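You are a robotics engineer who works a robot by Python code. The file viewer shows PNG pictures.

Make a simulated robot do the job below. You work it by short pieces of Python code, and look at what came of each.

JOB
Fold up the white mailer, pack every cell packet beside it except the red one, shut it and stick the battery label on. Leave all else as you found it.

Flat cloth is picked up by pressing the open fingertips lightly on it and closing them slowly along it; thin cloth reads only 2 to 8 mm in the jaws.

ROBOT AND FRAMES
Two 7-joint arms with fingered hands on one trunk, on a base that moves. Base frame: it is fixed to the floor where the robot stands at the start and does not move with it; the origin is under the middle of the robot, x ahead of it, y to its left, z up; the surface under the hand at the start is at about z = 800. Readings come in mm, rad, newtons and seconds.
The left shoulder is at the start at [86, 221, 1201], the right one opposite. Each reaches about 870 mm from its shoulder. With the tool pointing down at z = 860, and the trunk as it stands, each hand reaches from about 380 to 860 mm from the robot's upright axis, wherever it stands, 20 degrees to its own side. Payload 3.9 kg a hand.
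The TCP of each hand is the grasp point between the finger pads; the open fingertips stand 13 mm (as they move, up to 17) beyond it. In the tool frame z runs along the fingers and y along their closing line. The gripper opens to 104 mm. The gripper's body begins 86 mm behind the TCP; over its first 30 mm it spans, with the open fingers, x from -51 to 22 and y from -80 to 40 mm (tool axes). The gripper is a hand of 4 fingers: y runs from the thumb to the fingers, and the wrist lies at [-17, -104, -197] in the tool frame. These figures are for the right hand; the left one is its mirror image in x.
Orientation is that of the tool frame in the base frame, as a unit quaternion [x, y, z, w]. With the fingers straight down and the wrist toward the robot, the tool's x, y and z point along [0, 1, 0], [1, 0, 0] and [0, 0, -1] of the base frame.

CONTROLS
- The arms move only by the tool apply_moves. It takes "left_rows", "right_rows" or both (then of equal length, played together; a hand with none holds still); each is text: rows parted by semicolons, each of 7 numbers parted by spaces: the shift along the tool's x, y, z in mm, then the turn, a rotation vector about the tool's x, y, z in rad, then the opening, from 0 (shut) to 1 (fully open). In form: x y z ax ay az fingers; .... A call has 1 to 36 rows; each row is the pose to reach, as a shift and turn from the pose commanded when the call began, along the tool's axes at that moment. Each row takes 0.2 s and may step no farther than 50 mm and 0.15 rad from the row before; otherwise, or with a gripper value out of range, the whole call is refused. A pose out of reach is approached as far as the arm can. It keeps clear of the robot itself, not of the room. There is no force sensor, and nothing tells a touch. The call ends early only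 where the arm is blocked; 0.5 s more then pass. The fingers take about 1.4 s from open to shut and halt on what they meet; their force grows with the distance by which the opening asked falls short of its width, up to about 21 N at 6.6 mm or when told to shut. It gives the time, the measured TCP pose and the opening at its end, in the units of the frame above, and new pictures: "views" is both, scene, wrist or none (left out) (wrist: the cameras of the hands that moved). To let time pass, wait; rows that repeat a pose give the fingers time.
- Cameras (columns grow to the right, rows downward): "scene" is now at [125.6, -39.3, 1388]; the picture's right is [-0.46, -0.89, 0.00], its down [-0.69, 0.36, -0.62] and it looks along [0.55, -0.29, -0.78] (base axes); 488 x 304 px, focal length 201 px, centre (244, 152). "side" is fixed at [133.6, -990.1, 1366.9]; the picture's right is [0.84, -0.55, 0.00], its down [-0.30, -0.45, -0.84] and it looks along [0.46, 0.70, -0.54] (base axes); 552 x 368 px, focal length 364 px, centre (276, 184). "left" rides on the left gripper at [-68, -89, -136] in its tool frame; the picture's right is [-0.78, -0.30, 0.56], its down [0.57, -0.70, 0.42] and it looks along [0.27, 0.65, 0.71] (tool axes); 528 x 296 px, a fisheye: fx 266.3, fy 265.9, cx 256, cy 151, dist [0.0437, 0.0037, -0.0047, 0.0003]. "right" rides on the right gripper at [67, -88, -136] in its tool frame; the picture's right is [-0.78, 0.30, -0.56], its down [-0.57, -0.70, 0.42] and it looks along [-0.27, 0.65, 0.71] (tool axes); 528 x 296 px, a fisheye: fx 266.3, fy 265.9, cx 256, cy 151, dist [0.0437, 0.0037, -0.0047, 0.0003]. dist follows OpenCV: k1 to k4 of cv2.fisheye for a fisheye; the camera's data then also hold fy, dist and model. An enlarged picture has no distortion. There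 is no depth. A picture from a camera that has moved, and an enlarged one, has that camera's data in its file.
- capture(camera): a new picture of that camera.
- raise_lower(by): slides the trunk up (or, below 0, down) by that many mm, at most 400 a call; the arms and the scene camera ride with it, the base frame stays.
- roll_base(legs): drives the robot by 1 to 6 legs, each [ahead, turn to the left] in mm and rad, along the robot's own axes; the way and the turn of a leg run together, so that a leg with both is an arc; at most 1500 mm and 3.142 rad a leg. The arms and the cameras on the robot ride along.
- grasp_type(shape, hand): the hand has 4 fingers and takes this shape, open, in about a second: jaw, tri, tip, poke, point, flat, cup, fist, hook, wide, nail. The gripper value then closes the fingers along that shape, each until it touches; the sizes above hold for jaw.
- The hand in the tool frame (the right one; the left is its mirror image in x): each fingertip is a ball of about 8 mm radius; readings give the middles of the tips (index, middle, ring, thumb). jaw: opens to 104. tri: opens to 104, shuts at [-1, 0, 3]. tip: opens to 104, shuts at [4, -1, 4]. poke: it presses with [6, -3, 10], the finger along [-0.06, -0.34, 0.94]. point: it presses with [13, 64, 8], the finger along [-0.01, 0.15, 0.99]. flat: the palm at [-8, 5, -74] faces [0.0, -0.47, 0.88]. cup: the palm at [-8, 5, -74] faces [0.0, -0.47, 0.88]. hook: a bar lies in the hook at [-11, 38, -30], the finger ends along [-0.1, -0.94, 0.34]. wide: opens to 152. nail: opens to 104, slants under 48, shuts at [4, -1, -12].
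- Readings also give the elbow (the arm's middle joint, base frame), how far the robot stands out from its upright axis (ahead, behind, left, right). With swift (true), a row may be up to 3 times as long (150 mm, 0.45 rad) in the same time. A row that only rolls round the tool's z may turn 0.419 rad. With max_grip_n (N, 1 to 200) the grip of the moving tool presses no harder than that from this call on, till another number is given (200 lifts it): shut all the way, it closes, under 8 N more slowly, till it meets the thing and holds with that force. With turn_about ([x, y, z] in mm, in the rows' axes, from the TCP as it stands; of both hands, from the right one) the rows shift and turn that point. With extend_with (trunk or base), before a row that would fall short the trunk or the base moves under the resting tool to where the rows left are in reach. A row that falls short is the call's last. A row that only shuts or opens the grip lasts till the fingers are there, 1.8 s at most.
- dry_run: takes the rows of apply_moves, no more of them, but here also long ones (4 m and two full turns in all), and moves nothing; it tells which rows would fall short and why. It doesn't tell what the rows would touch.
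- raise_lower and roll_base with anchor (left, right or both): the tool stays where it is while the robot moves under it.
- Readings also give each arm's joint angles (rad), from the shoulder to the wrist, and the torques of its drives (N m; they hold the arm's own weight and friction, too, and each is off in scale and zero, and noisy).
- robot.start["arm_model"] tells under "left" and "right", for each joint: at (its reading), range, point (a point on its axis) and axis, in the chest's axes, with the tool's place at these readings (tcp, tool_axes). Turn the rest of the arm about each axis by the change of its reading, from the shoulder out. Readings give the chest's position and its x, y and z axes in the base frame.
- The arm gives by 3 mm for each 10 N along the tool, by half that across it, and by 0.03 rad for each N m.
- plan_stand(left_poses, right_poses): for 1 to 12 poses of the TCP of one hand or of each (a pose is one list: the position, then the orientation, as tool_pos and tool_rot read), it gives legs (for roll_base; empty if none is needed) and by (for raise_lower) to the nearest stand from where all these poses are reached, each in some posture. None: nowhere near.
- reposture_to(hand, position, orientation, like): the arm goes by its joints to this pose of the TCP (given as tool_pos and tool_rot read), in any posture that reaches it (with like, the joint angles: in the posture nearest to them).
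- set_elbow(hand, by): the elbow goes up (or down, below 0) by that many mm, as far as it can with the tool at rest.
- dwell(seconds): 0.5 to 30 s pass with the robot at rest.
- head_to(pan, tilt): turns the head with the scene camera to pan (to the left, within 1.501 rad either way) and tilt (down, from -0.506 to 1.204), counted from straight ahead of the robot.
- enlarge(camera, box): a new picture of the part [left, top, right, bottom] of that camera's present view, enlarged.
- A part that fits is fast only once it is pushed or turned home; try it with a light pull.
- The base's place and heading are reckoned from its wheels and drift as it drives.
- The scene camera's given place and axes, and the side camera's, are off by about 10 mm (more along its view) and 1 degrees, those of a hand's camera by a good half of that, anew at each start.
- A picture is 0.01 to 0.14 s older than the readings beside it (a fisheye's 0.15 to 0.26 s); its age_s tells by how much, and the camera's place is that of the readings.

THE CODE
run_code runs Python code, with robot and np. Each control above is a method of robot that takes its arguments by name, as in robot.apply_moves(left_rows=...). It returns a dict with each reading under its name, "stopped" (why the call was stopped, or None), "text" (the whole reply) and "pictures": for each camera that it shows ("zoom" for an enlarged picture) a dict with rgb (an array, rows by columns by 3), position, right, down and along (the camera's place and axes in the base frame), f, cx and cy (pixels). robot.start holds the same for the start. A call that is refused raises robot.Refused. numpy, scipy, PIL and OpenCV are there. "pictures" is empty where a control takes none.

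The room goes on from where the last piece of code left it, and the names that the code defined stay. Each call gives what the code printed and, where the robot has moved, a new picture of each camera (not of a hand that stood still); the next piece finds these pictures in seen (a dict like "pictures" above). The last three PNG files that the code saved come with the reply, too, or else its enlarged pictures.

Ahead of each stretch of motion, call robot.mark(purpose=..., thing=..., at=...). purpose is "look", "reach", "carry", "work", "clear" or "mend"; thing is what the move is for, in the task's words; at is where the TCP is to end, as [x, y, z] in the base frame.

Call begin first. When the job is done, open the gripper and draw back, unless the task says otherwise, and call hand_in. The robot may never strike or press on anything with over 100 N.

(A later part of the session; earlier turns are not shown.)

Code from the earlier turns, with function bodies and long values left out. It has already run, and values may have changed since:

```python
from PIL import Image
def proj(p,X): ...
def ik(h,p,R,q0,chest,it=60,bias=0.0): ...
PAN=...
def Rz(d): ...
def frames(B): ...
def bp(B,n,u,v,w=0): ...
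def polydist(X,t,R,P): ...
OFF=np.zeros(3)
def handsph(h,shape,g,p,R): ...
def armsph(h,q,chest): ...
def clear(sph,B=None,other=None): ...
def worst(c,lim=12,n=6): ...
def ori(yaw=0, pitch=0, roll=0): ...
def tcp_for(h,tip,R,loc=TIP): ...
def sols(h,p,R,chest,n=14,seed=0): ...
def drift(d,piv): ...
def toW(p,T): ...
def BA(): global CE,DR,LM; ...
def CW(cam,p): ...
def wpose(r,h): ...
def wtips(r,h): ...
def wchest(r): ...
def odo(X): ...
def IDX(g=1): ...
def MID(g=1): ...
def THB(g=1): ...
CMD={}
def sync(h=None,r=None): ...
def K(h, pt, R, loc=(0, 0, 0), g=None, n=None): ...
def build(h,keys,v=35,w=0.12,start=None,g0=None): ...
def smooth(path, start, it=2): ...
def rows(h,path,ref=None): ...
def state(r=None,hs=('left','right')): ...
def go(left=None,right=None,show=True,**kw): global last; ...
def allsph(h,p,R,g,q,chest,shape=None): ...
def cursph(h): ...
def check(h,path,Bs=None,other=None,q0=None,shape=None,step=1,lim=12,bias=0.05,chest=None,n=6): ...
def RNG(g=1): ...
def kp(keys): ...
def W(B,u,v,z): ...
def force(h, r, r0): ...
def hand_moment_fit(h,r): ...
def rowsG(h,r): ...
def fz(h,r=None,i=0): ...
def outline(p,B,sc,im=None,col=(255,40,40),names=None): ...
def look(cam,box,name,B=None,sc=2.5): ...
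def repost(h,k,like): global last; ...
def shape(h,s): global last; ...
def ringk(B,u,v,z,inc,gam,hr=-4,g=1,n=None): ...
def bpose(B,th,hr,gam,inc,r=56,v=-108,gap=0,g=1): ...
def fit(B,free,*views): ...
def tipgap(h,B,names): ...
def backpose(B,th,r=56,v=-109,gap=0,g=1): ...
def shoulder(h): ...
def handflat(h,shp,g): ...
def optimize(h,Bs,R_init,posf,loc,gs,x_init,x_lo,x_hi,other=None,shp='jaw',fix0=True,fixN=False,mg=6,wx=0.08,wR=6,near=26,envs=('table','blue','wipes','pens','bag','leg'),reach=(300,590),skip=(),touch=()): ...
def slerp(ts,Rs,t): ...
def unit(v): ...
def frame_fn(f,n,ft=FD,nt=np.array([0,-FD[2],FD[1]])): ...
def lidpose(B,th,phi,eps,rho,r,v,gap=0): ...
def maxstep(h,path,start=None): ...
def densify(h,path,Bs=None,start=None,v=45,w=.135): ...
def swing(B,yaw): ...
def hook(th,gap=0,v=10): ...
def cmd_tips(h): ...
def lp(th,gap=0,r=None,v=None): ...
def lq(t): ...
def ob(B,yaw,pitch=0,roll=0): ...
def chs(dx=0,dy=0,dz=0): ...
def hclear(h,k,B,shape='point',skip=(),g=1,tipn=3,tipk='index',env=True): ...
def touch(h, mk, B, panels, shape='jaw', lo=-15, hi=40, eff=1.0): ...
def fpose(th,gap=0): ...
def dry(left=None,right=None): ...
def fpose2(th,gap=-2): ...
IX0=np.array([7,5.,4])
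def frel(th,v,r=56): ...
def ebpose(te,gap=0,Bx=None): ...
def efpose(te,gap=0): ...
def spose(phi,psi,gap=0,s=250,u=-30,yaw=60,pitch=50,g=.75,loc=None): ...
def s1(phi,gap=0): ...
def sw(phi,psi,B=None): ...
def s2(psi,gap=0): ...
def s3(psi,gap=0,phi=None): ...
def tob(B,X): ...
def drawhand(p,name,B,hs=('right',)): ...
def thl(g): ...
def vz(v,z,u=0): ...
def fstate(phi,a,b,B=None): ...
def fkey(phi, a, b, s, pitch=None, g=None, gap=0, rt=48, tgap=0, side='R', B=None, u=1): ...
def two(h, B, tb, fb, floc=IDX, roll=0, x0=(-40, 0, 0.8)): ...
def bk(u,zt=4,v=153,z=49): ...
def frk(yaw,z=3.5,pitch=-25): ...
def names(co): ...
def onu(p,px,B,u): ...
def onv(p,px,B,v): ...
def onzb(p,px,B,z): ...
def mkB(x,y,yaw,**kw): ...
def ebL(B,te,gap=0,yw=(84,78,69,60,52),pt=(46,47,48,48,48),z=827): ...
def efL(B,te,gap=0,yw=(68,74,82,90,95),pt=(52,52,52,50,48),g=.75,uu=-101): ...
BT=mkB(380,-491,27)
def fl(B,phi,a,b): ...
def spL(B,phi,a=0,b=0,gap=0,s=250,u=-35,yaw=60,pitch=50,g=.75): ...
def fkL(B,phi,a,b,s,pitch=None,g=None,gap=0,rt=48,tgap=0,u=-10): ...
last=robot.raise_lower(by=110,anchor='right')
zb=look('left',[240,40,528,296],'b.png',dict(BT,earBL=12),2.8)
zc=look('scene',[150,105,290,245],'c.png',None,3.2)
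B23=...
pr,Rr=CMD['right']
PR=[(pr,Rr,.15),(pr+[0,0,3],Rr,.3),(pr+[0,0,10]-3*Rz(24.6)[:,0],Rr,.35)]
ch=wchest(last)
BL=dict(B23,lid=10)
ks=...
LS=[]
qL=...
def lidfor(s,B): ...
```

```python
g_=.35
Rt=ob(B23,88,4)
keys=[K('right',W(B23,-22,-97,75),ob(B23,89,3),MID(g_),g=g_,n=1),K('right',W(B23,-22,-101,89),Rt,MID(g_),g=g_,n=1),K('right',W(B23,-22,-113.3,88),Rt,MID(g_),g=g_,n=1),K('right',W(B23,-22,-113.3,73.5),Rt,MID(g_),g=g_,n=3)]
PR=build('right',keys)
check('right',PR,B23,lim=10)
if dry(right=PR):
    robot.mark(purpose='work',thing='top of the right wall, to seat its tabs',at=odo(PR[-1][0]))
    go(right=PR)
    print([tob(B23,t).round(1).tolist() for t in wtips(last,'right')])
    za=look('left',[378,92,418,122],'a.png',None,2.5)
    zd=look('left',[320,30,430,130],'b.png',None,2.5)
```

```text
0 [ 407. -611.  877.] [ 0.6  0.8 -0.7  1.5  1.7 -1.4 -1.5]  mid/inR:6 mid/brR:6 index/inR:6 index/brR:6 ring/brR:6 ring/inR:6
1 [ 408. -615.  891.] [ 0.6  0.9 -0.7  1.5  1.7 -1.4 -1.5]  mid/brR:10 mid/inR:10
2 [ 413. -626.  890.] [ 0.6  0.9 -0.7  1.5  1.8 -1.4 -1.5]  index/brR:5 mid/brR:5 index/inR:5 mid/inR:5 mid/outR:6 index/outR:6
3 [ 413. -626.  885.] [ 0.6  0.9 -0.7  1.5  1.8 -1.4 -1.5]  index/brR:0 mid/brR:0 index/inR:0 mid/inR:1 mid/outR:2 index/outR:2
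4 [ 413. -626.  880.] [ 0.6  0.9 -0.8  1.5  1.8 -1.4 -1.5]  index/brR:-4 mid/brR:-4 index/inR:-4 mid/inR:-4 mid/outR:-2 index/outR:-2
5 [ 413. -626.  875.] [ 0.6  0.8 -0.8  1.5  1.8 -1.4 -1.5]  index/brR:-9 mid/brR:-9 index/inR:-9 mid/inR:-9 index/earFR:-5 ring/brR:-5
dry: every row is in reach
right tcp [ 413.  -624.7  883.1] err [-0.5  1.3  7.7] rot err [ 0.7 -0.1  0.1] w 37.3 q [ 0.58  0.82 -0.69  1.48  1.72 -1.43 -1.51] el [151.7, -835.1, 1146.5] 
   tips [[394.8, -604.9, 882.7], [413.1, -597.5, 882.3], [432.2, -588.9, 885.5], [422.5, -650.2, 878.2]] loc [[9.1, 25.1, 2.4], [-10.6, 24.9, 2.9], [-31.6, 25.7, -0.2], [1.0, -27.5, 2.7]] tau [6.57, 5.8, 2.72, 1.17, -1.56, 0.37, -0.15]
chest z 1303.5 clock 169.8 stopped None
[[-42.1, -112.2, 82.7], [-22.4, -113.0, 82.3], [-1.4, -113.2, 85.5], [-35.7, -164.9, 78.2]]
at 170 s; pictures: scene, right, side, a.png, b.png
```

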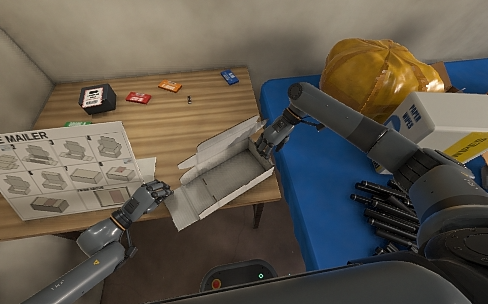

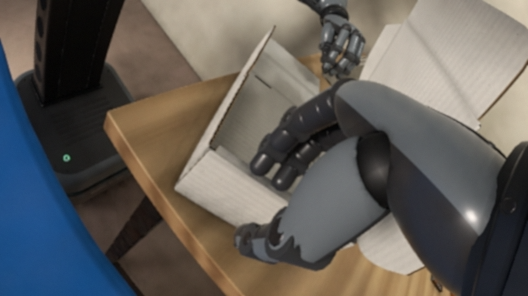

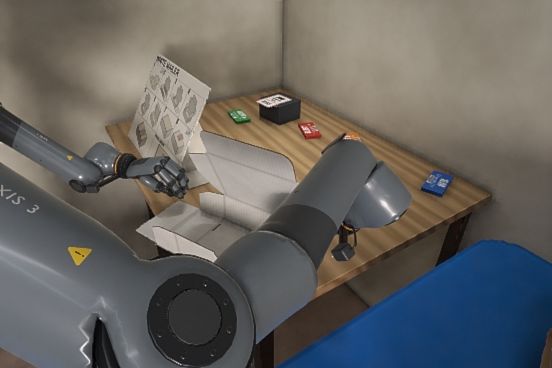

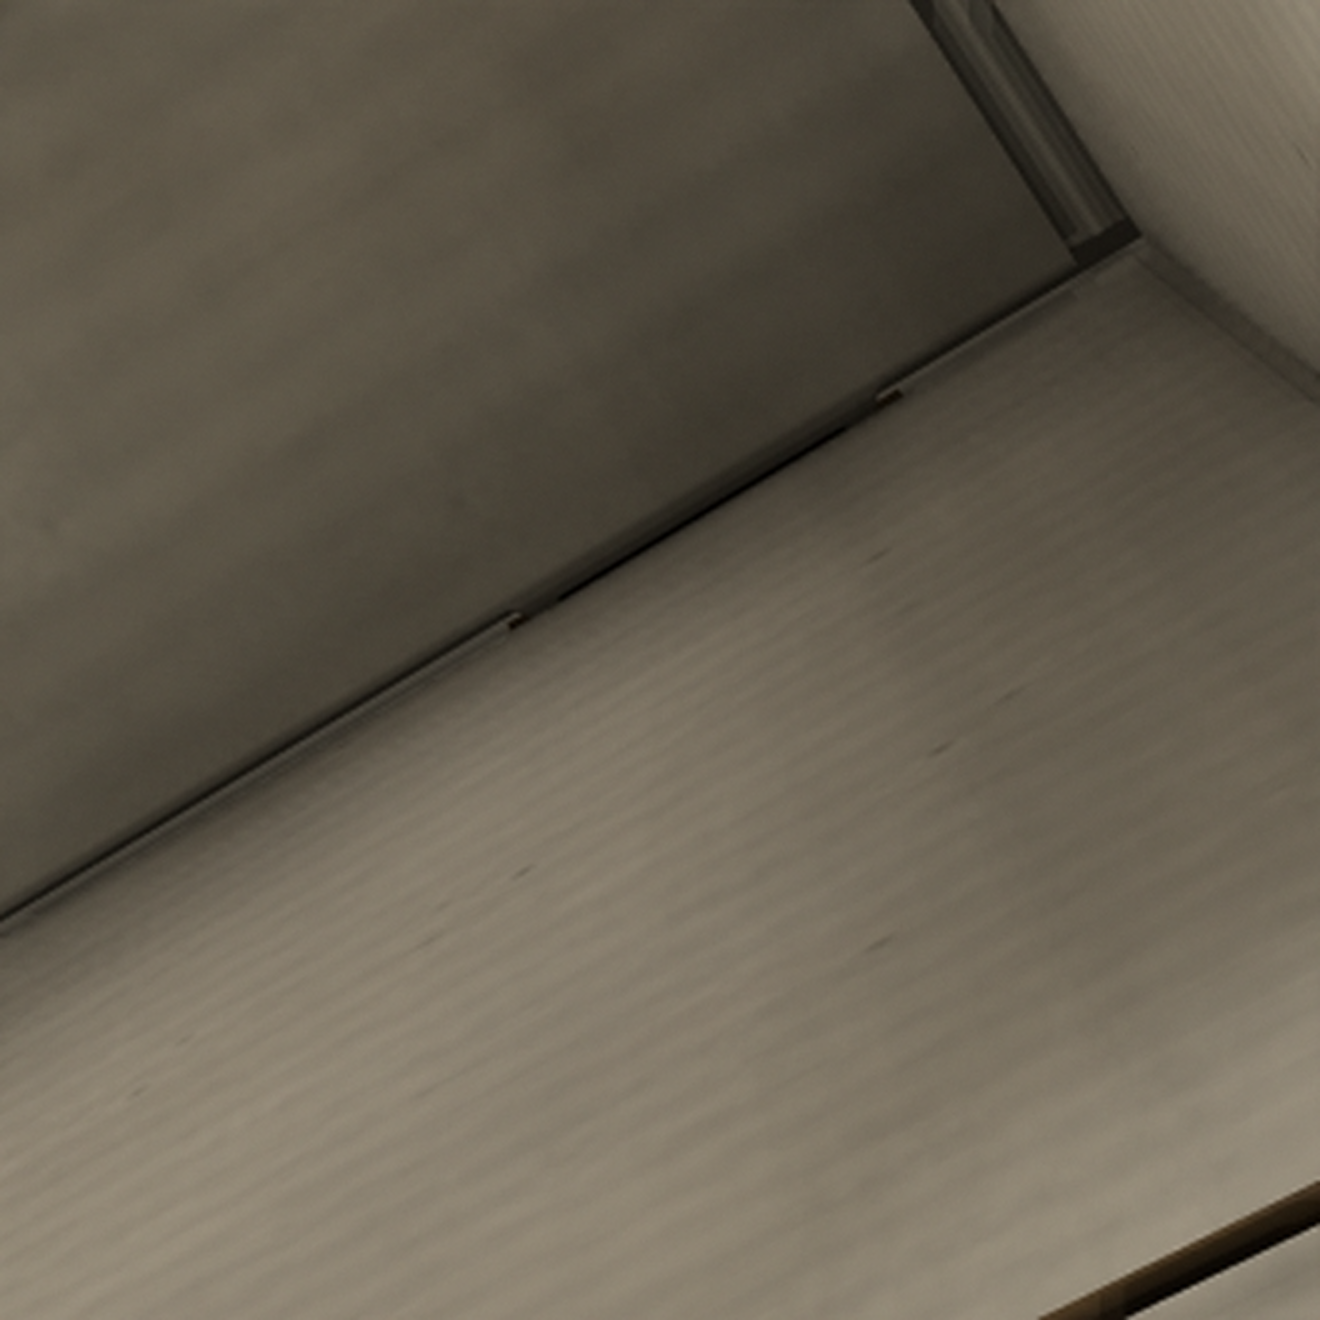

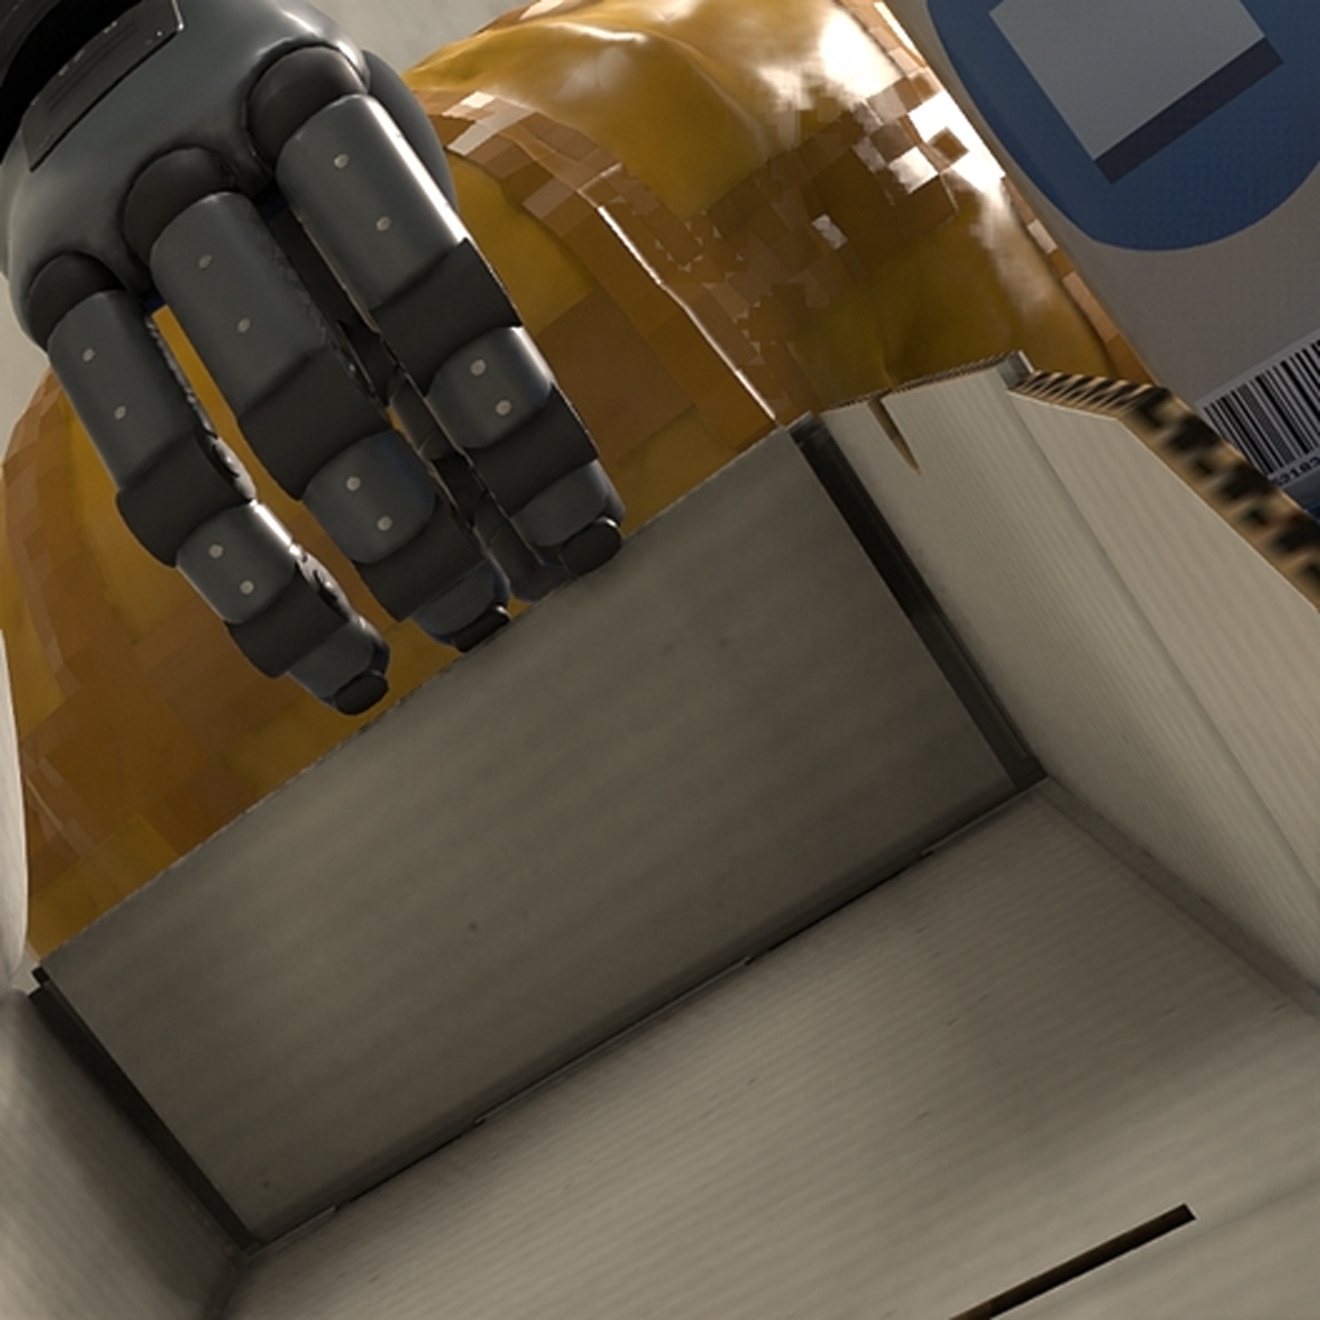

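```python
keys=[K('right',W(B23,-22,-112,93),ob(B23,84,3),MID(.35),g=.33,n=1),
 K('right',W(B23,-24,-92,97),ob(B23,72,0),g=.25,n=2),
 K('right',W(B23,-18,-48,84),ob(B23,66,0),g=.2,n=2),
 K('right',W(B23,-8,-41,45),ob(B23,70,0),g=.2,n=2),
 K('right',W(B23,11,-42,22),ob(B23,92,0),g=.2,n=4)]
PR=smooth(build('right',keys),CMD['right'],1)+build('right',[K('right',W(B23,11,-42,7),ob(B23,92,0),g=.2,n=2)],start=(keys[-1]['p'],keys[-1]['R']),g0=.2)
print(maxstep('right',PR))
check('right',PR,B23,lim=14)
# left: on to behind the back ear
mk_=lambda gp:ebL(dict(B23,lid=8),5,gp,yw=(74,74,69,60,52))[0]
gp=touch('left',mk_,dict(B23,earBL=5),['earBL']);print(gp)
kE=mk_(gp+9);kE['n']=4
PL=[CMD['left']+(0.,)]*7+smooth(build('left',[K('left',W(B23,88,208,36),ob(B23,-74,46),IX0,g=0,n=2),kE]),CMD['left'],1)
check('left',PL[6:],B23,lim=30)
dry(left=PL,right=PR)
```

```text
(22.9, 0.099)
0 [ 411. -619.  891.] [ 0.6  0.9 -0.7  1.6  1.7 -1.4 -1.4]  mid/brR:6 mid/inR:6 index/brR:7 index/inR:7 mid/outR:9 ring/brR:9
1 [ 407. -602.  896.] [ 0.5  0.9 -0.7  1.7  1.6 -1.3 -1.2]  
2 [ 402. -579.  895.] [ 0.5  0.9 -0.7  1.7  1.6 -1.2 -1.1]  thumb/brR:10 thumb/inR:10 palm/lid:10 thumb/outR:11 ring/lid:13 palm/dustR:13
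3 [ 396. -558.  890.] [ 0.5  0.9 -0.8  1.8  1.5 -1.1 -1. ]  palm/lid:7 ring/lid:10
4 [ 392. -541.  881.] [ 0.5  0.8 -0.8  1.8  1.4 -1.1 -0.9]  palm/lid:7 ring/lid:10 palm/tuck:12 wrist/tuck:12
5 [ 393. -531.  864.] [ 0.5  0.8 -0.8  1.8  1.4 -1.1 -0.9]  palm/lid:9 wrist/tuck:9 ring/lid:11 palm/tuck:11 palm/dustR:12
6 [ 397. -527.  848.] [ 0.5  0.7 -0.9  1.7  1.4 -1.1 -1. ]  wrist/tuck:4 wrist/lid:6 wrist/dustR:8 palm/lid:8 palm/dustR:9 palm/tuck:9
7 [ 401. -524.  839.] [ 0.6  0.7 -0.9  1.6  1.5 -1.1 -1.1]  wrist/tuck:-10 fore/tuck:-5 wrist/dustR:-3 wrist/lid:-2 palm/dustR:2 palm/lid:2
8 [ 405. -523.  834.] [ 0.6  0.7 -0.9  1.5  1.5 -1.2 -1.2]  wrist/tuck:-25 fore/tuck:-23 wrist/dustR:-13 wrist/lid:-11 palm/dustR:-7 palm/lid:-7
9 [ 409. -521.  828.] [ 0.7  0.6 -0.9  1.4  1.6 -1.2 -1.3]  wrist/tuck:-39 fore/tuck:-39 wrist/dustR:-23 wrist/lid:-19 palm/dustR:-15 palm/lid:-15
10 [ 414. -519.  822.] [ 0.7  0.6 -0.9  1.3  1.6 -1.3 -1.4]  wrist/tuck:-42 fore/tuck:-39 wrist/dustR:-32 wrist/lid:-28 palm/dustR:-24 palm/lid:-24
11 [ 414. -519.  814.] [ 0.7  0.6 -1.   1.3  1.6 -1.3 -1.5]  wrist/tuck:-43 fore/tuck:-41 wrist/dustR:-32 wrist/lid:-26 palm/dustR:-21 palm/lid:-21
12 [ 414. -519.  807.] [ 0.7  0.6 -1.   1.3  1.6 -1.2 -1.5]  wrist/tuck:-44 fore/tuck:-42 wrist/dustR:-38 wrist/lid:-26 palm/dustR:-19 palm/lid:-19
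6.097895424341075
0 [ 340. -247.  844.] [-0.2  1.  -0.8  1.7  0.3  0.6  0.2]  thumb/inL:25 thumb/table:28
1 [ 360. -248.  840.] [-0.1  1.  -0.9  1.6  0.3  0.6  0.3]  palm/card:20 index/earBL:20 thumb/inL:20 thumb/table:23 ring/card:24 thumb/card:26
2 [ 377. -252.  836.] [-0.   1.  -0.9  1.6  0.3  0.6  0.3]  palm/card:7 index/earBL:14 ring/card:16 thumb/card:19 thumb/table:19 thumb/inL:21
3 [ 387. -258.  833.] [ 0.   0.9 -0.9  1.5  0.3  0.6  0.3]  palm/card:2 index/earBL:10 thumb/table:16 thumb/card:19 ring/card:20 thumb/inL:21
4 [ 393. -266.  831.] [ 0.   0.9 -0.9  1.5  0.3  0.6  0.3]  palm/card:0 index/earBL:8 thumb/table:14 thumb/earBL:19 thumb/inL:20 thumb/outL:21
5 [ 399. -273.  828.] [ 0.1  0.9 -0.9  1.5  0.3  0.6  0.3]  palm/card:-2 index/earBL:7 thumb/table:12 thumb/earBL:17 wrist/card:18 thumb/outL:18
6 [ 404. -281.  826.] [ 0.1  0.9 -0.9  1.5  0.3  0.6  0.3]  palm/card:-3 index/earBL:7 thumb/table:10 wrist/card:12 thumb/earBL:17 thumb/outL:18
dry: every row is in reach
at 170 s; pictures: scene, side
```

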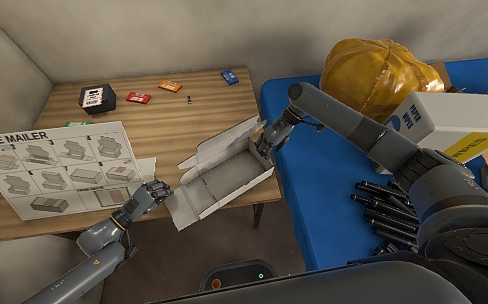

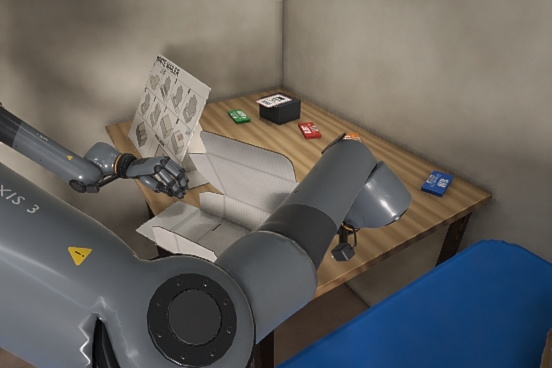

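```python
def ebL(B,te,gap=0,yw=(56,60,62,58,52),pt=(42,45,48,48,48),z=827,rr=(60,57,56,57,57)):
    I=lambda a:float(np.interp(te,[0,45,90,135,155],a))
    Bx=dict(B,earBL=te)
    p=bp(Bx,'earBL',102,114.5+I(rr),-(9+gap));p[2]=z
    return K('left',p,ob(B,-I(yw),I(pt)),IX0,g=0,n=1),Bx
BL=dict(B23,lid=7)
for yw in (64,58,52):
    for pt in (34,42):
        mk_=lambda gp:ebL(BL,5,gp,yw=(yw,)*5,pt=(pt,)*5)[0]
        gp=touch('left',mk_,dict(BL,earBL=5),['earBL'])
        k=mk_(gp+7);q,e=ik('left',k['p'],k['R'],last['left_joint angles'],ch,bias=.05)
        print('  ',yw,pt,'gap',round(gp,1),k['p'].round(),q.round(1),round(e),worst(clear(allsph('left',k['p'],k['R'],0,q,ch,'jaw'),dict(BL,earBL=5)),35,8))
zs=look('scene',[100,140,220,250],'a.png',None,3)
Image.fromarray(np.array(Image.open('a.png'))).save('a.png')
for X in ([327,-176,800],[517,-176,803],[378,-176,888],[478,-176,1063]): print(X,(proj(zs,np.array(X,float)+OFF)[0]*3).round())
print(OFF)
```

```text
64 34 gap 4.8 [ 397. -278.  828.] [-0.1  0.8 -0.7  1.8  0.4  0.1  0.2] 0 index/earBL:6 thumb/earBL:12 thumb/table:12 thumb/outL:15 thumb/brL:18 thumb/inL:18 index/table:20 mid/table:20
   64 42 gap 6.0 [ 398. -277.  827.] [-0.1  0.8 -0.7  1.7  0.4  0.3  0.1] 0 index/earBL:6 thumb/table:10 thumb/earBL:13 thumb/outL:15 thumb/inL:15 palm/card:17 thumb/brL:17 index/table:21
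   58 34 gap 4.8 [ 396. -278.  828.] [-0.2  0.7 -0.6  1.8  0.4  0.   0.1] 0 index/earBL:6 thumb/earBL:10 thumb/table:12 thumb/outL:14 thumb/brL:17 thumb/inL:17 index/table:20 mid/table:20
   58 42 gap 6.5 [ 397. -277.  827.] [-0.2  0.7 -0.6  1.7  0.4  0.2  0. ] 0 index/earBL:6 thumb/table:10 thumb/earBL:11 thumb/inL:14 thumb/outL:14 thumb/brL:16 index/table:21 mid/table:21
   52 34 gap 4.9 [ 395. -278.  828.] [-0.3  0.5 -0.5  1.8  0.3 -0.1 -0. ] 0 index/earBL:6 thumb/earBL:8 thumb/table:12 thumb/outL:14 thumb/brL:16 thumb/inL:16 index/table:20 mid/table:20
   52 42 gap 7.0 [ 397. -277.  827.] [-0.3  0.5 -0.5  1.7  0.4  0.2 -0.1] 0 index/earBL:6 thumb/earBL:10 thumb/table:10 thumb/inL:13 thumb/outL:14 thumb/brL:15 index/table:21 mid/table:21
[327, -176, 800] [668. 518.]
[517, -176, 803] [697. 142.]
[378, -176, 888] [595. 322.]
[478, -176, 1063] [ 414. -156.]
[0. 0. 0.]
at 170 s; pictures: a.png
```

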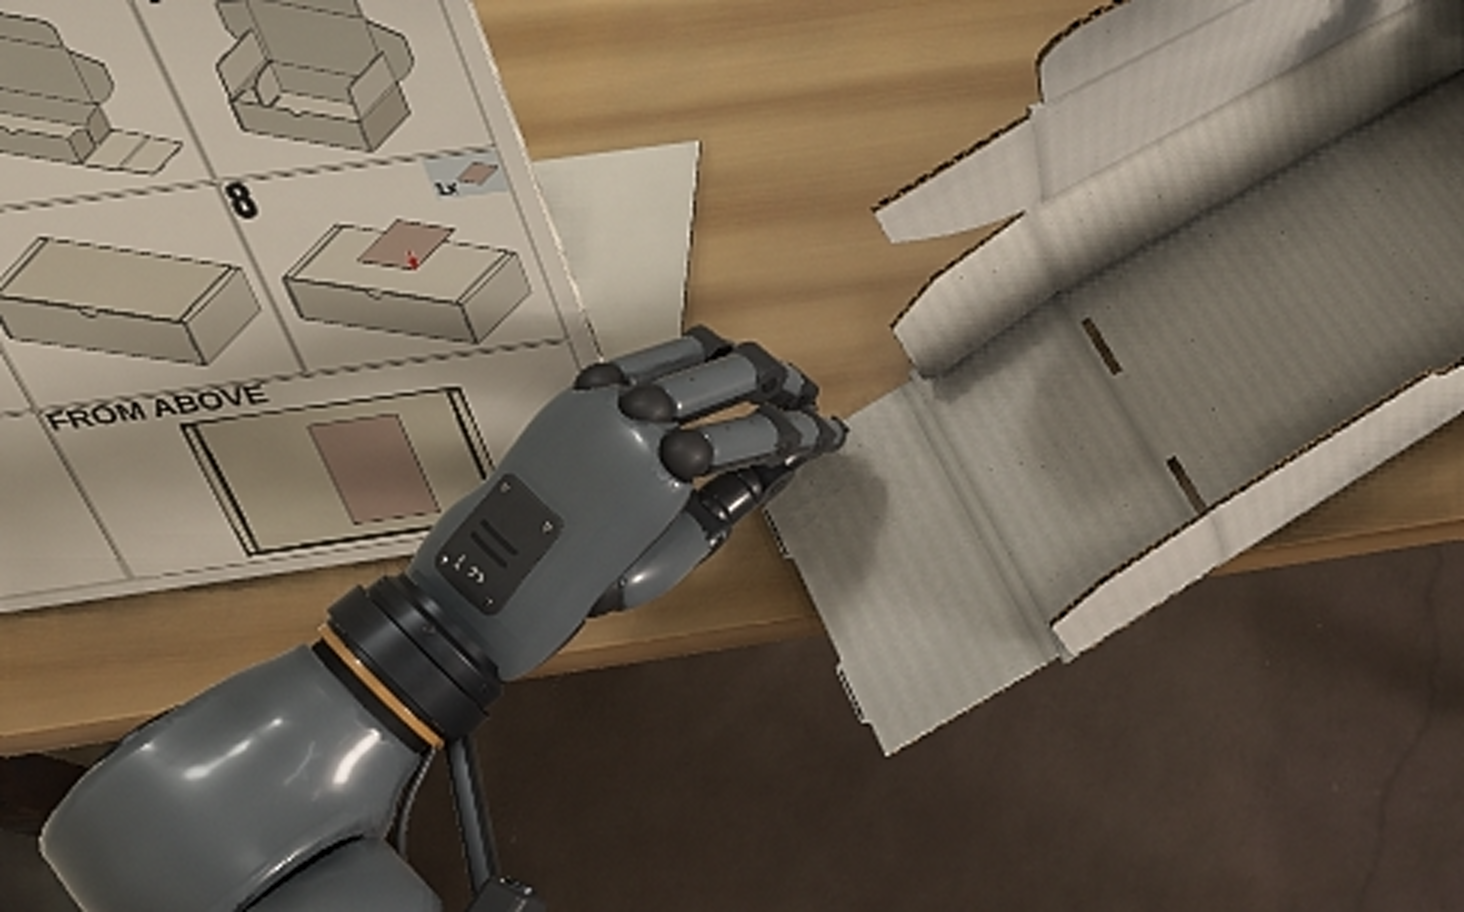

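```python
EB=dict(yw=(58,62,63,58,52),pt=(44,46,48,48,48))
mk_=lambda gp:ebL(BL,5,gp,**EB)[0]
gp=touch('left',mk_,dict(B23,earBL=5),['earBL']);print(gp)
kE=mk_(gp+9);kE['n']=3
PL=[CMD['left']+(0.,)]*7+smooth(build('left',[K('left',W(B23,86,207,36),ob(B23,-62,45),IX0,g=0,n=3),kE]),CMD['left'],1)
check('left',PL[6:],B23,lim=30)
if dry(left=PL,right=PR):
    robot.mark(purpose='reach',thing='mailer floor (hold) and left back ear',at=odo(PR[-1][0]))
    go(left=PL,right=PR)
    print([tob(B23,t).round(1).tolist() for t in wtips(last,'right')])
    zc=look('scene',[150,105,290,245],'c.png',dict(B23,lid=7),3.2);zb=look('left',[200,0,528,296],'b.png',dict(B23,lid=7),2.8)
```

```text
6.8694219052433905
0 [ 340. -247.  844.] [-0.2  1.  -0.8  1.7  0.3  0.6  0.2]  thumb/inL:25 thumb/table:28
1 [ 352. -248.  841.] [-0.2  0.9 -0.8  1.7  0.4  0.5  0.2]  thumb/inL:22 index/earBL:24 thumb/table:25 ring/card:30
2 [ 365. -250.  838.] [-0.2  0.9 -0.7  1.7  0.4  0.5  0.2]  index/earBL:16 thumb/inL:19 thumb/table:22 palm/card:23 ring/card:25 mid/earBL:29
3 [ 376. -253.  835.] [-0.2  0.8 -0.7  1.7  0.4  0.4  0.1]  index/earBL:12 palm/card:18 thumb/table:19 thumb/inL:19 ring/card:23 thumb/earBL:25
4 [ 385. -260.  832.] [-0.2  0.8 -0.7  1.7  0.4  0.4  0.1]  index/earBL:8 thumb/table:16 thumb/inL:17 palm/card:18 thumb/earBL:20 thumb/brL:22
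5 [ 392. -268.  829.] [-0.2  0.7 -0.7  1.7  0.4  0.3  0.1]  index/earBL:7 thumb/table:13 thumb/inL:15 thumb/earBL:16 thumb/outL:18 thumb/brL:19
6 [ 400. -276.  826.] [-0.2  0.7 -0.7  1.7  0.4  0.3  0. ]  index/earBL:7 thumb/table:10 thumb/earBL:14 thumb/inL:14 thumb/outL:15 thumb/brL:17
dry: every row is in reach
left tcp [ 397.1 -277.6  825.1] err [-2.6 -1.9 -1.3] rot err [-0.3 -0.   0.2] w 0.1 q [-0.2   0.67 -0.65  1.66  0.38  0.32  0.05] el [-44.3, -40.4, 1066.6] 
   tips [[398.7, -286.9, 826.0], [406.8, -271.4, 825.2], [415.9, -253.9, 827.9], [397.1, -275.9, 822.8]] loc [[-6.9, 5.3, 4.0], [10.5, 3.5, 3.2], [30.1, 3.9, -0.3], [1.4, -2.2, 1.0]] tau [5.53, 2.9, 4.01, 7.67, -0.59, 1.17, 0.28]
right tcp [ 413.4 -517.6  815.7] err [-0.5  1.4  8.7] rot err [-0.3 -0.4 -0. ] w 21.9 q [ 0.69  0.55 -0.91  1.32  1.53 -1.28 -1.45] el [188.4, -764.7, 1123.6] 
   tips [[398.0, -505.3, 811.8], [414.8, -497.0, 811.7], [432.6, -487.6, 815.4], [422.1, -535.3, 812.7]] loc [[8.3, 17.9, 3.7], [-10.4, 17.8, 3.9], [-30.6, 18.2, 0.3], [0.1, -19.7, 3.1]] tau [7.47, 2.69, 2.3, 2.49, -0.59, 0.96, -0.3]
chest z 1301.7 clock 173.6 stopped None
[[2.3, -22.9, 11.8], [21.0, -22.4, 11.7], [41.1, -21.3, 15.4], [11.7, -60.2, 12.7]]
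at 174 s; pictures: scene, right, left, side, c.png, b.png
```

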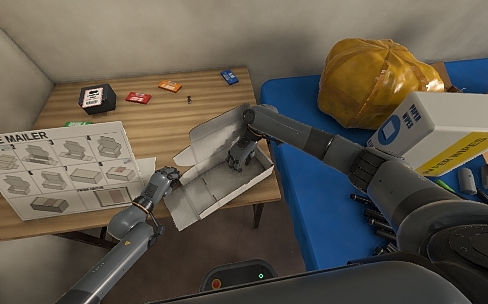

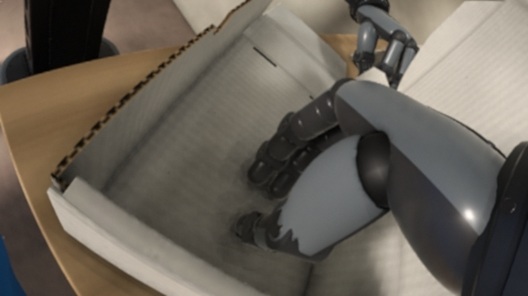

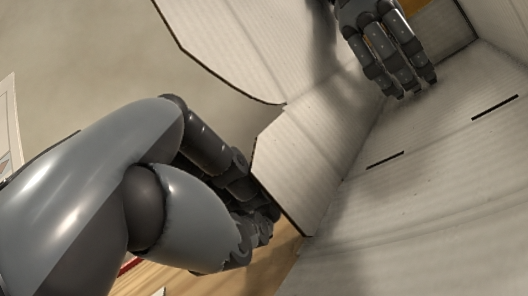

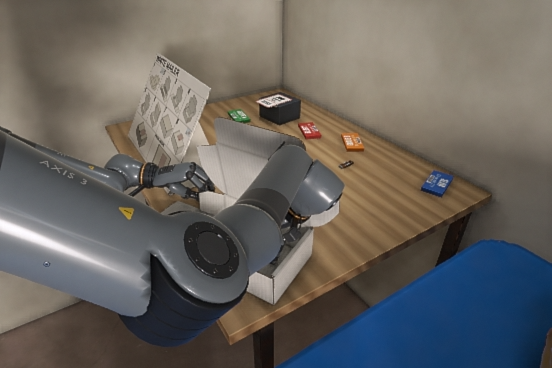

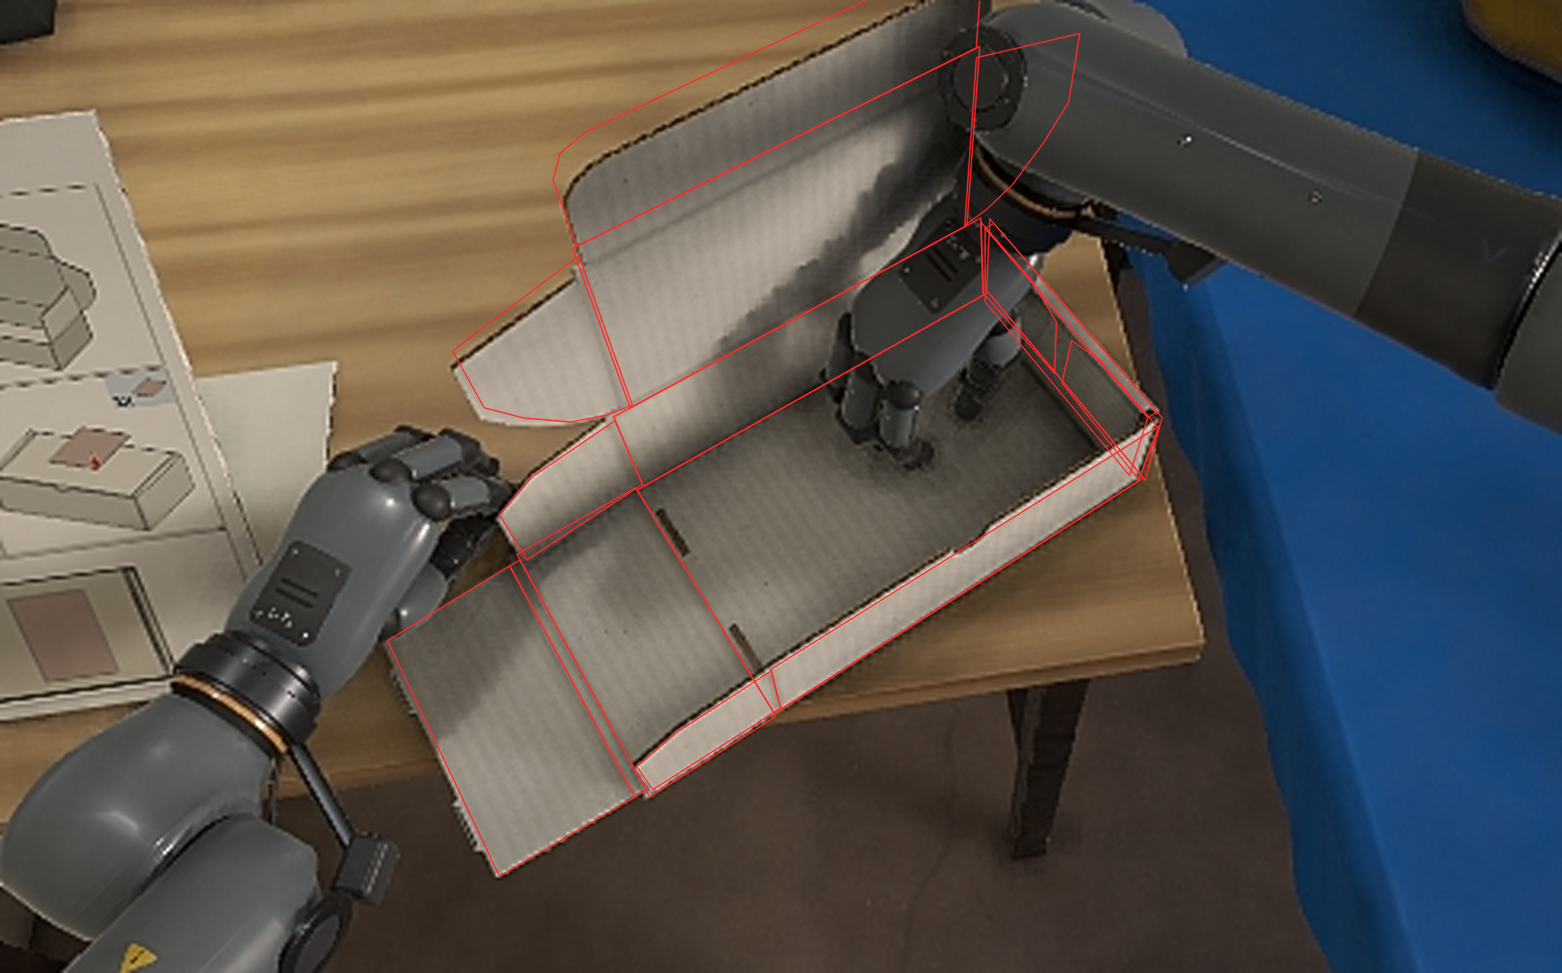

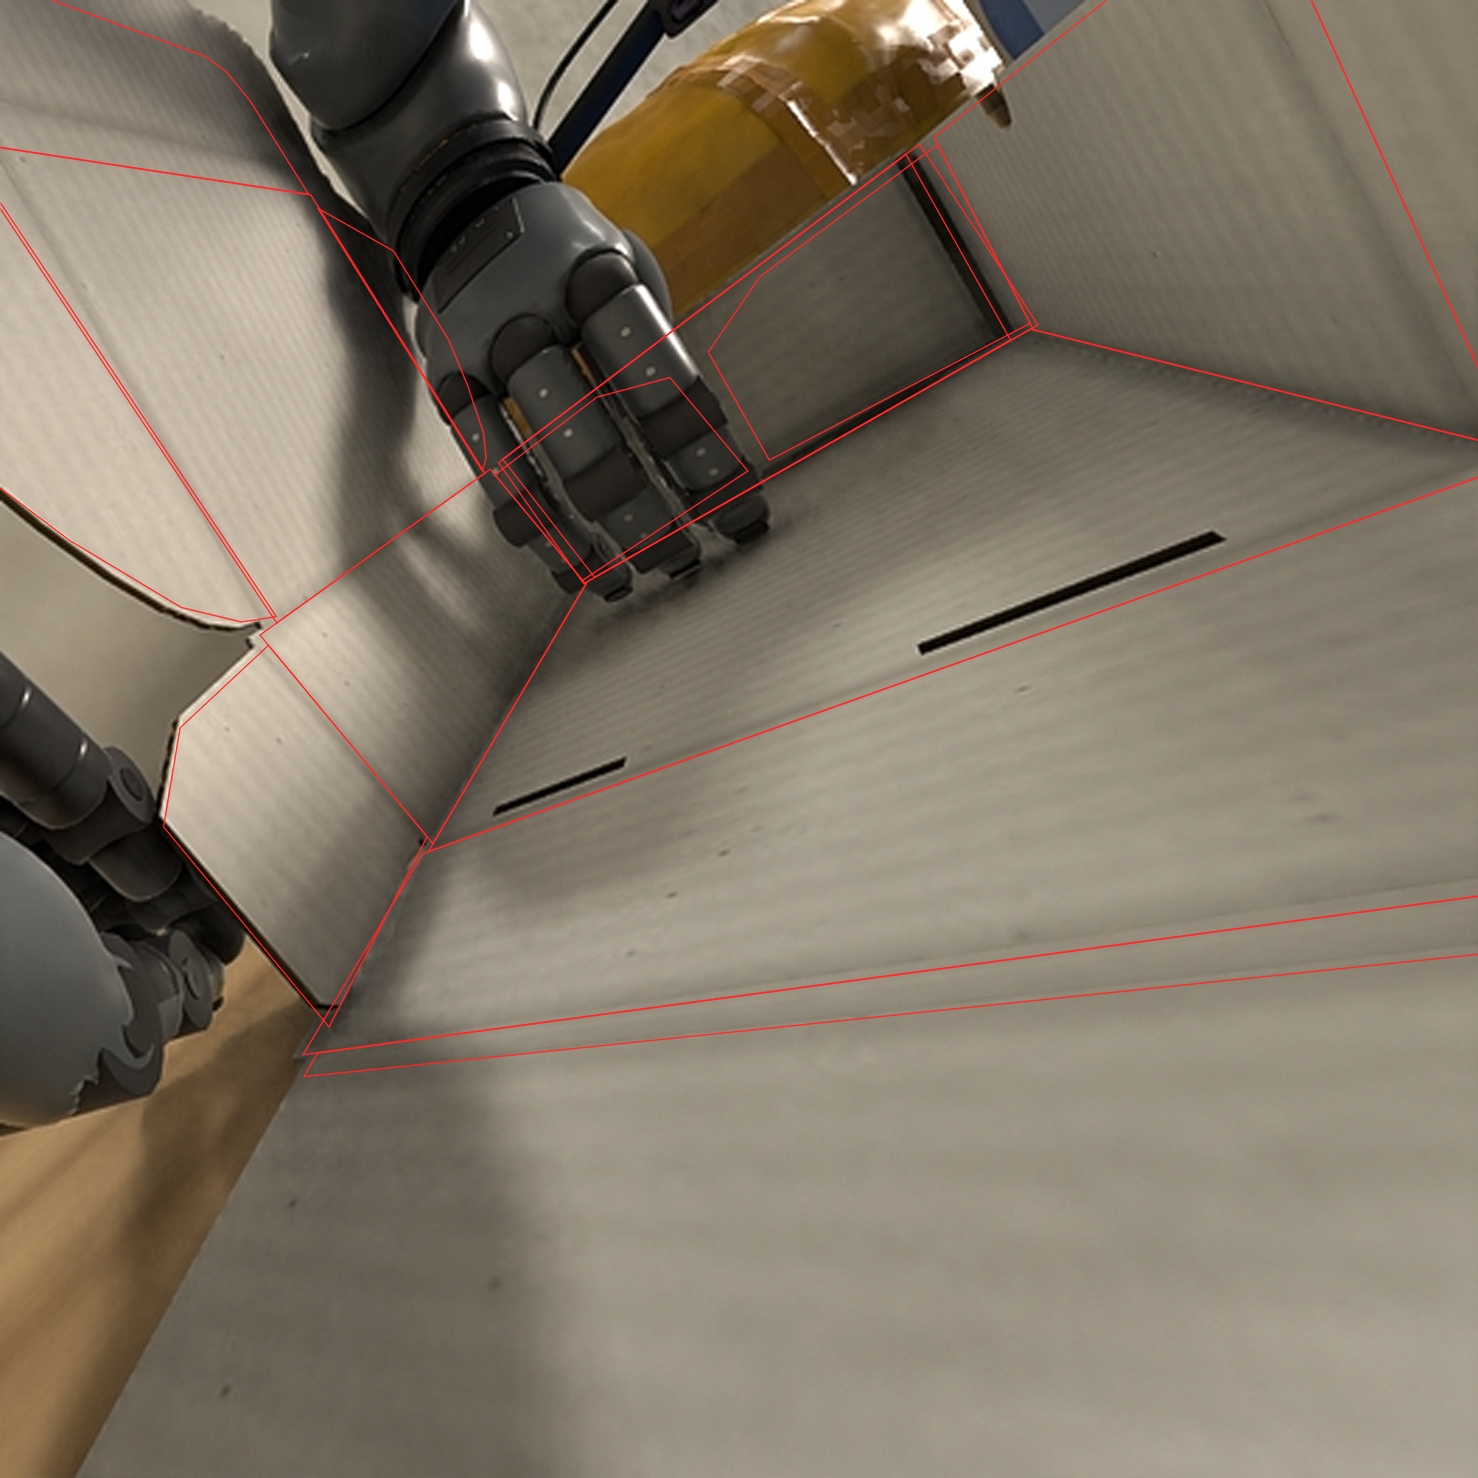

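```python
B24=dict(B23,lid=11.5,back=85)
RS=cursph('right')
for te in (135,150):
  for yw in (50,60,70):
    for pt in (38,46):
        mk_=lambda gp:ebL(B24,te,gp,yw=(yw,)*5,pt=(pt,)*5)[0]
        gp=touch('left',mk_,dict(B24,earBL=te),['earBL'])
        k=mk_(gp);q,e=ik('left',k['p'],k['R'],last['left_joint angles'],ch,bias=.05)
        print(te,yw,pt,'gap',round(gp,1),tob(B24,k['p']).round(),q.round(1),round(e),worst(clear(allsph('left',k['p'],k['R'],0,q,ch,'jaw'),dict(B24,earBL=te),RS),16,7))
```

```text
135 50 38 gap 5.2 [29. 94. 27.] [-0.4  0.1 -0.5  1.8  0.2 -0.1 -0.3] 0 ring/earBL:-1 mid/earBL:0 index/earBL:2 thumb/base:8 ring/back:11 thumb/table:11 ring/dustL:13
135 50 46 gap 3.2 [30. 92. 26.] [-0.4  0.2 -0.6  1.7  0.3  0.2 -0.3] 0 mid/earBL:-1 ring/earBL:0 index/earBL:0 thumb/base:7 palm/earFL:8 thumb/table:10 wrist/earFL:10
135 60 38 gap 11.7 [26. 98. 27.] [-0.3  0.4 -0.6  1.8  0.3 -0.  -0.1] 0 ring/earBL:-1 mid/earBL:4 thumb/base:8 index/earBL:8 thumb/table:11 ring/back:12 thumb/outL:13
135 60 46 gap 8.7 [28. 96. 26.] [-0.3  0.4 -0.7  1.7  0.3  0.2 -0.1] 0 ring/earBL:-1 mid/earBL:1 index/earBL:6 thumb/base:7 thumb/table:10 thumb/outL:10 ring/back:11
135 70 38 gap 17.7 [ 23. 101.  27.] [-0.1  0.6 -0.8  1.8  0.3  0.1  0. ] 0 ring/earBL:-1 mid/earBL:7 thumb/base:8 thumb/table:11 thumb/outL:12 ring/back:13 index/earBL:15
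135 70 46 gap 14.9 [25. 99. 26.] [-0.1  0.6 -0.8  1.7  0.3  0.3  0. ] 0 ring/earBL:-1 mid/earBL:5 thumb/base:7 thumb/table:10 thumb/outL:10 index/earBL:12 ring/back:13
150 50 38 gap 14.5 [30. 86. 27.] [-0.4  0.1 -0.5  1.8  0.2 -0.1 -0.3] 0 ring/earBL:-1 mid/earBL:5 thumb/base:8 ring/back:9 thumb/table:11 index/earBL:11 ring/lid:12
150 50 46 gap 11.5 [33. 85. 26.] [-0.4  0.1 -0.6  1.7  0.3  0.2 -0.3] 0 ring/earBL:-1 mid/earBL:3 palm/earFL:3 wrist/earFL:5 thumb/base:7 ring/back:9 index/earBL:9
150 60 38 gap 20.3 [27. 89. 27.] [-0.3  0.4 -0.6  1.8  0.3 -0.  -0.1] 0 ring/earBL:-1 mid/earBL:8 thumb/base:8 ring/back:11 thumb/table:11 ring/lid:13 ring/dustL:13
150 60 46 gap 17.6 [29. 87. 26.] [-0.3  0.4 -0.7  1.7  0.3  0.2 -0.1] 0 ring/earBL:-1 palm/earFL:5 mid/earBL:6 thumb/base:7 thumb/table:10 ring/back:10 thumb/outL:11
150 70 38 gap 25.4 [24. 91. 27.] [-0.1  0.6 -0.8  1.8  0.3  0.1  0. ] 0 ring/earBL:-1 thumb/base:8 mid/earBL:11 thumb/table:11 ring/back:13 ring/lid:14 thumb/outL:14
150 70 46 gap 23.1 [26. 90. 26.] [-0.1  0.6 -0.8  1.7  0.3  0.3  0. ] 0 ring/earBL:-1 thumb/base:7 mid/earBL:9 thumb/table:10 thumb/outL:10 ring/back:12 ring/lid:14
at 174 s; pictures: none, as the robot has not moved
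```

```python
EB=dict(yw=(58,61,62,58,56),pt=(44,45,45,44,43))
def ebk(te):
    mk_=lambda gp:ebL(B24,te,gp,**EB)[0]
    gp=touch('left',mk_,dict(B24,earBL=te),['earBL']);k=mk_(gp);k['p']=k['p']+[1.5,1,1];return k
tes=[8,20,35,50,65,80,95,110,123,134]
keys=[ebk(t) for t in tes];PL=kp(keys)
print(maxstep('left',PL))
check('left',PL,[dict(B24,earBL=t) for t in tes],RS,step=2,lim=12)
if dry(left=PL):
    robot.mark(purpose='work',thing='left back ear',at=odo(PL[-1][0]))
    go(left=PL)
    zc=look('scene',[170,135,250,215],'c.png',dict(B24,earBL=134),3.2);zb=look('right',[230,0,430,130],'b.png',dict(B24,earBL=134),2.5)
```

```text
(17.2, 0.024)
0 [ 391. -280.  827.] [-0.2  0.7 -0.6  1.7  0.4  0.3  0. ]  index/earBL:1 thumb/earBL:8 thumb/outL:11 thumb/table:11 thumb/inL:12
2 [ 367. -298.  827.] [-0.3  0.7 -0.7  1.7  0.4  0.3  0. ]  index/earBL:0 thumb/outL:8 thumb/brL:9 thumb/inL:11 thumb/table:11
4 [ 354. -328.  827.] [-0.3  0.6 -0.7  1.8  0.3  0.3 -0. ]  index/earBL:-0 thumb/outL:8 thumb/table:11
6 [ 356. -357.  827.] [-0.3  0.5 -0.7  1.8  0.3  0.2 -0.1]  index/earBL:-1 mid/earBL:6 thumb/outL:8 thumb/table:11
8 [ 370. -380.  827.] [-0.3  0.4 -0.7  1.7  0.3  0.2 -0.1]  mid/earBL:-2 index/earBL:-1 ring/earBL:-0 thumb/base:8 ring/back:10 thumb/earBL:10
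9 [ 373. -386.  827.] [-0.3  0.4 -0.6  1.7  0.3  0.1 -0.2]  ring/earBL:-2 mid/earBL:-0 index/earBL:4 thumb/base:8 ring/back:9 thumb/table:11
dry: every row is in reach
left tcp [ 371.3 -385.3  826.6] err [-2.   0.3 -0.8] rot err [-0.2 -0.1  0.1] w 0.1 q [-0.3   0.36 -0.65  1.72  0.26  0.15 -0.14] el [-82.3, -124.9, 1035.5] 
   tips [[372.1, -394.5, 827.7], [381.1, -379.1, 826.7], [390.1, -361.5, 829.5], [371.4, -383.6, 824.3]] loc [[-7.3, 4.8, 3.2], [10.5, 3.5, 3.2], [30.1, 3.9, -0.3], [1.4, -2.2, 1.0]] tau [3.92, -2.3, 1.84, 9.68, -0.79, 1.34, 0.22]
chest z 1301.7 clock 176.1 stopped None
at 176 s; pictures: scene, left, side, c.png, b.png
```

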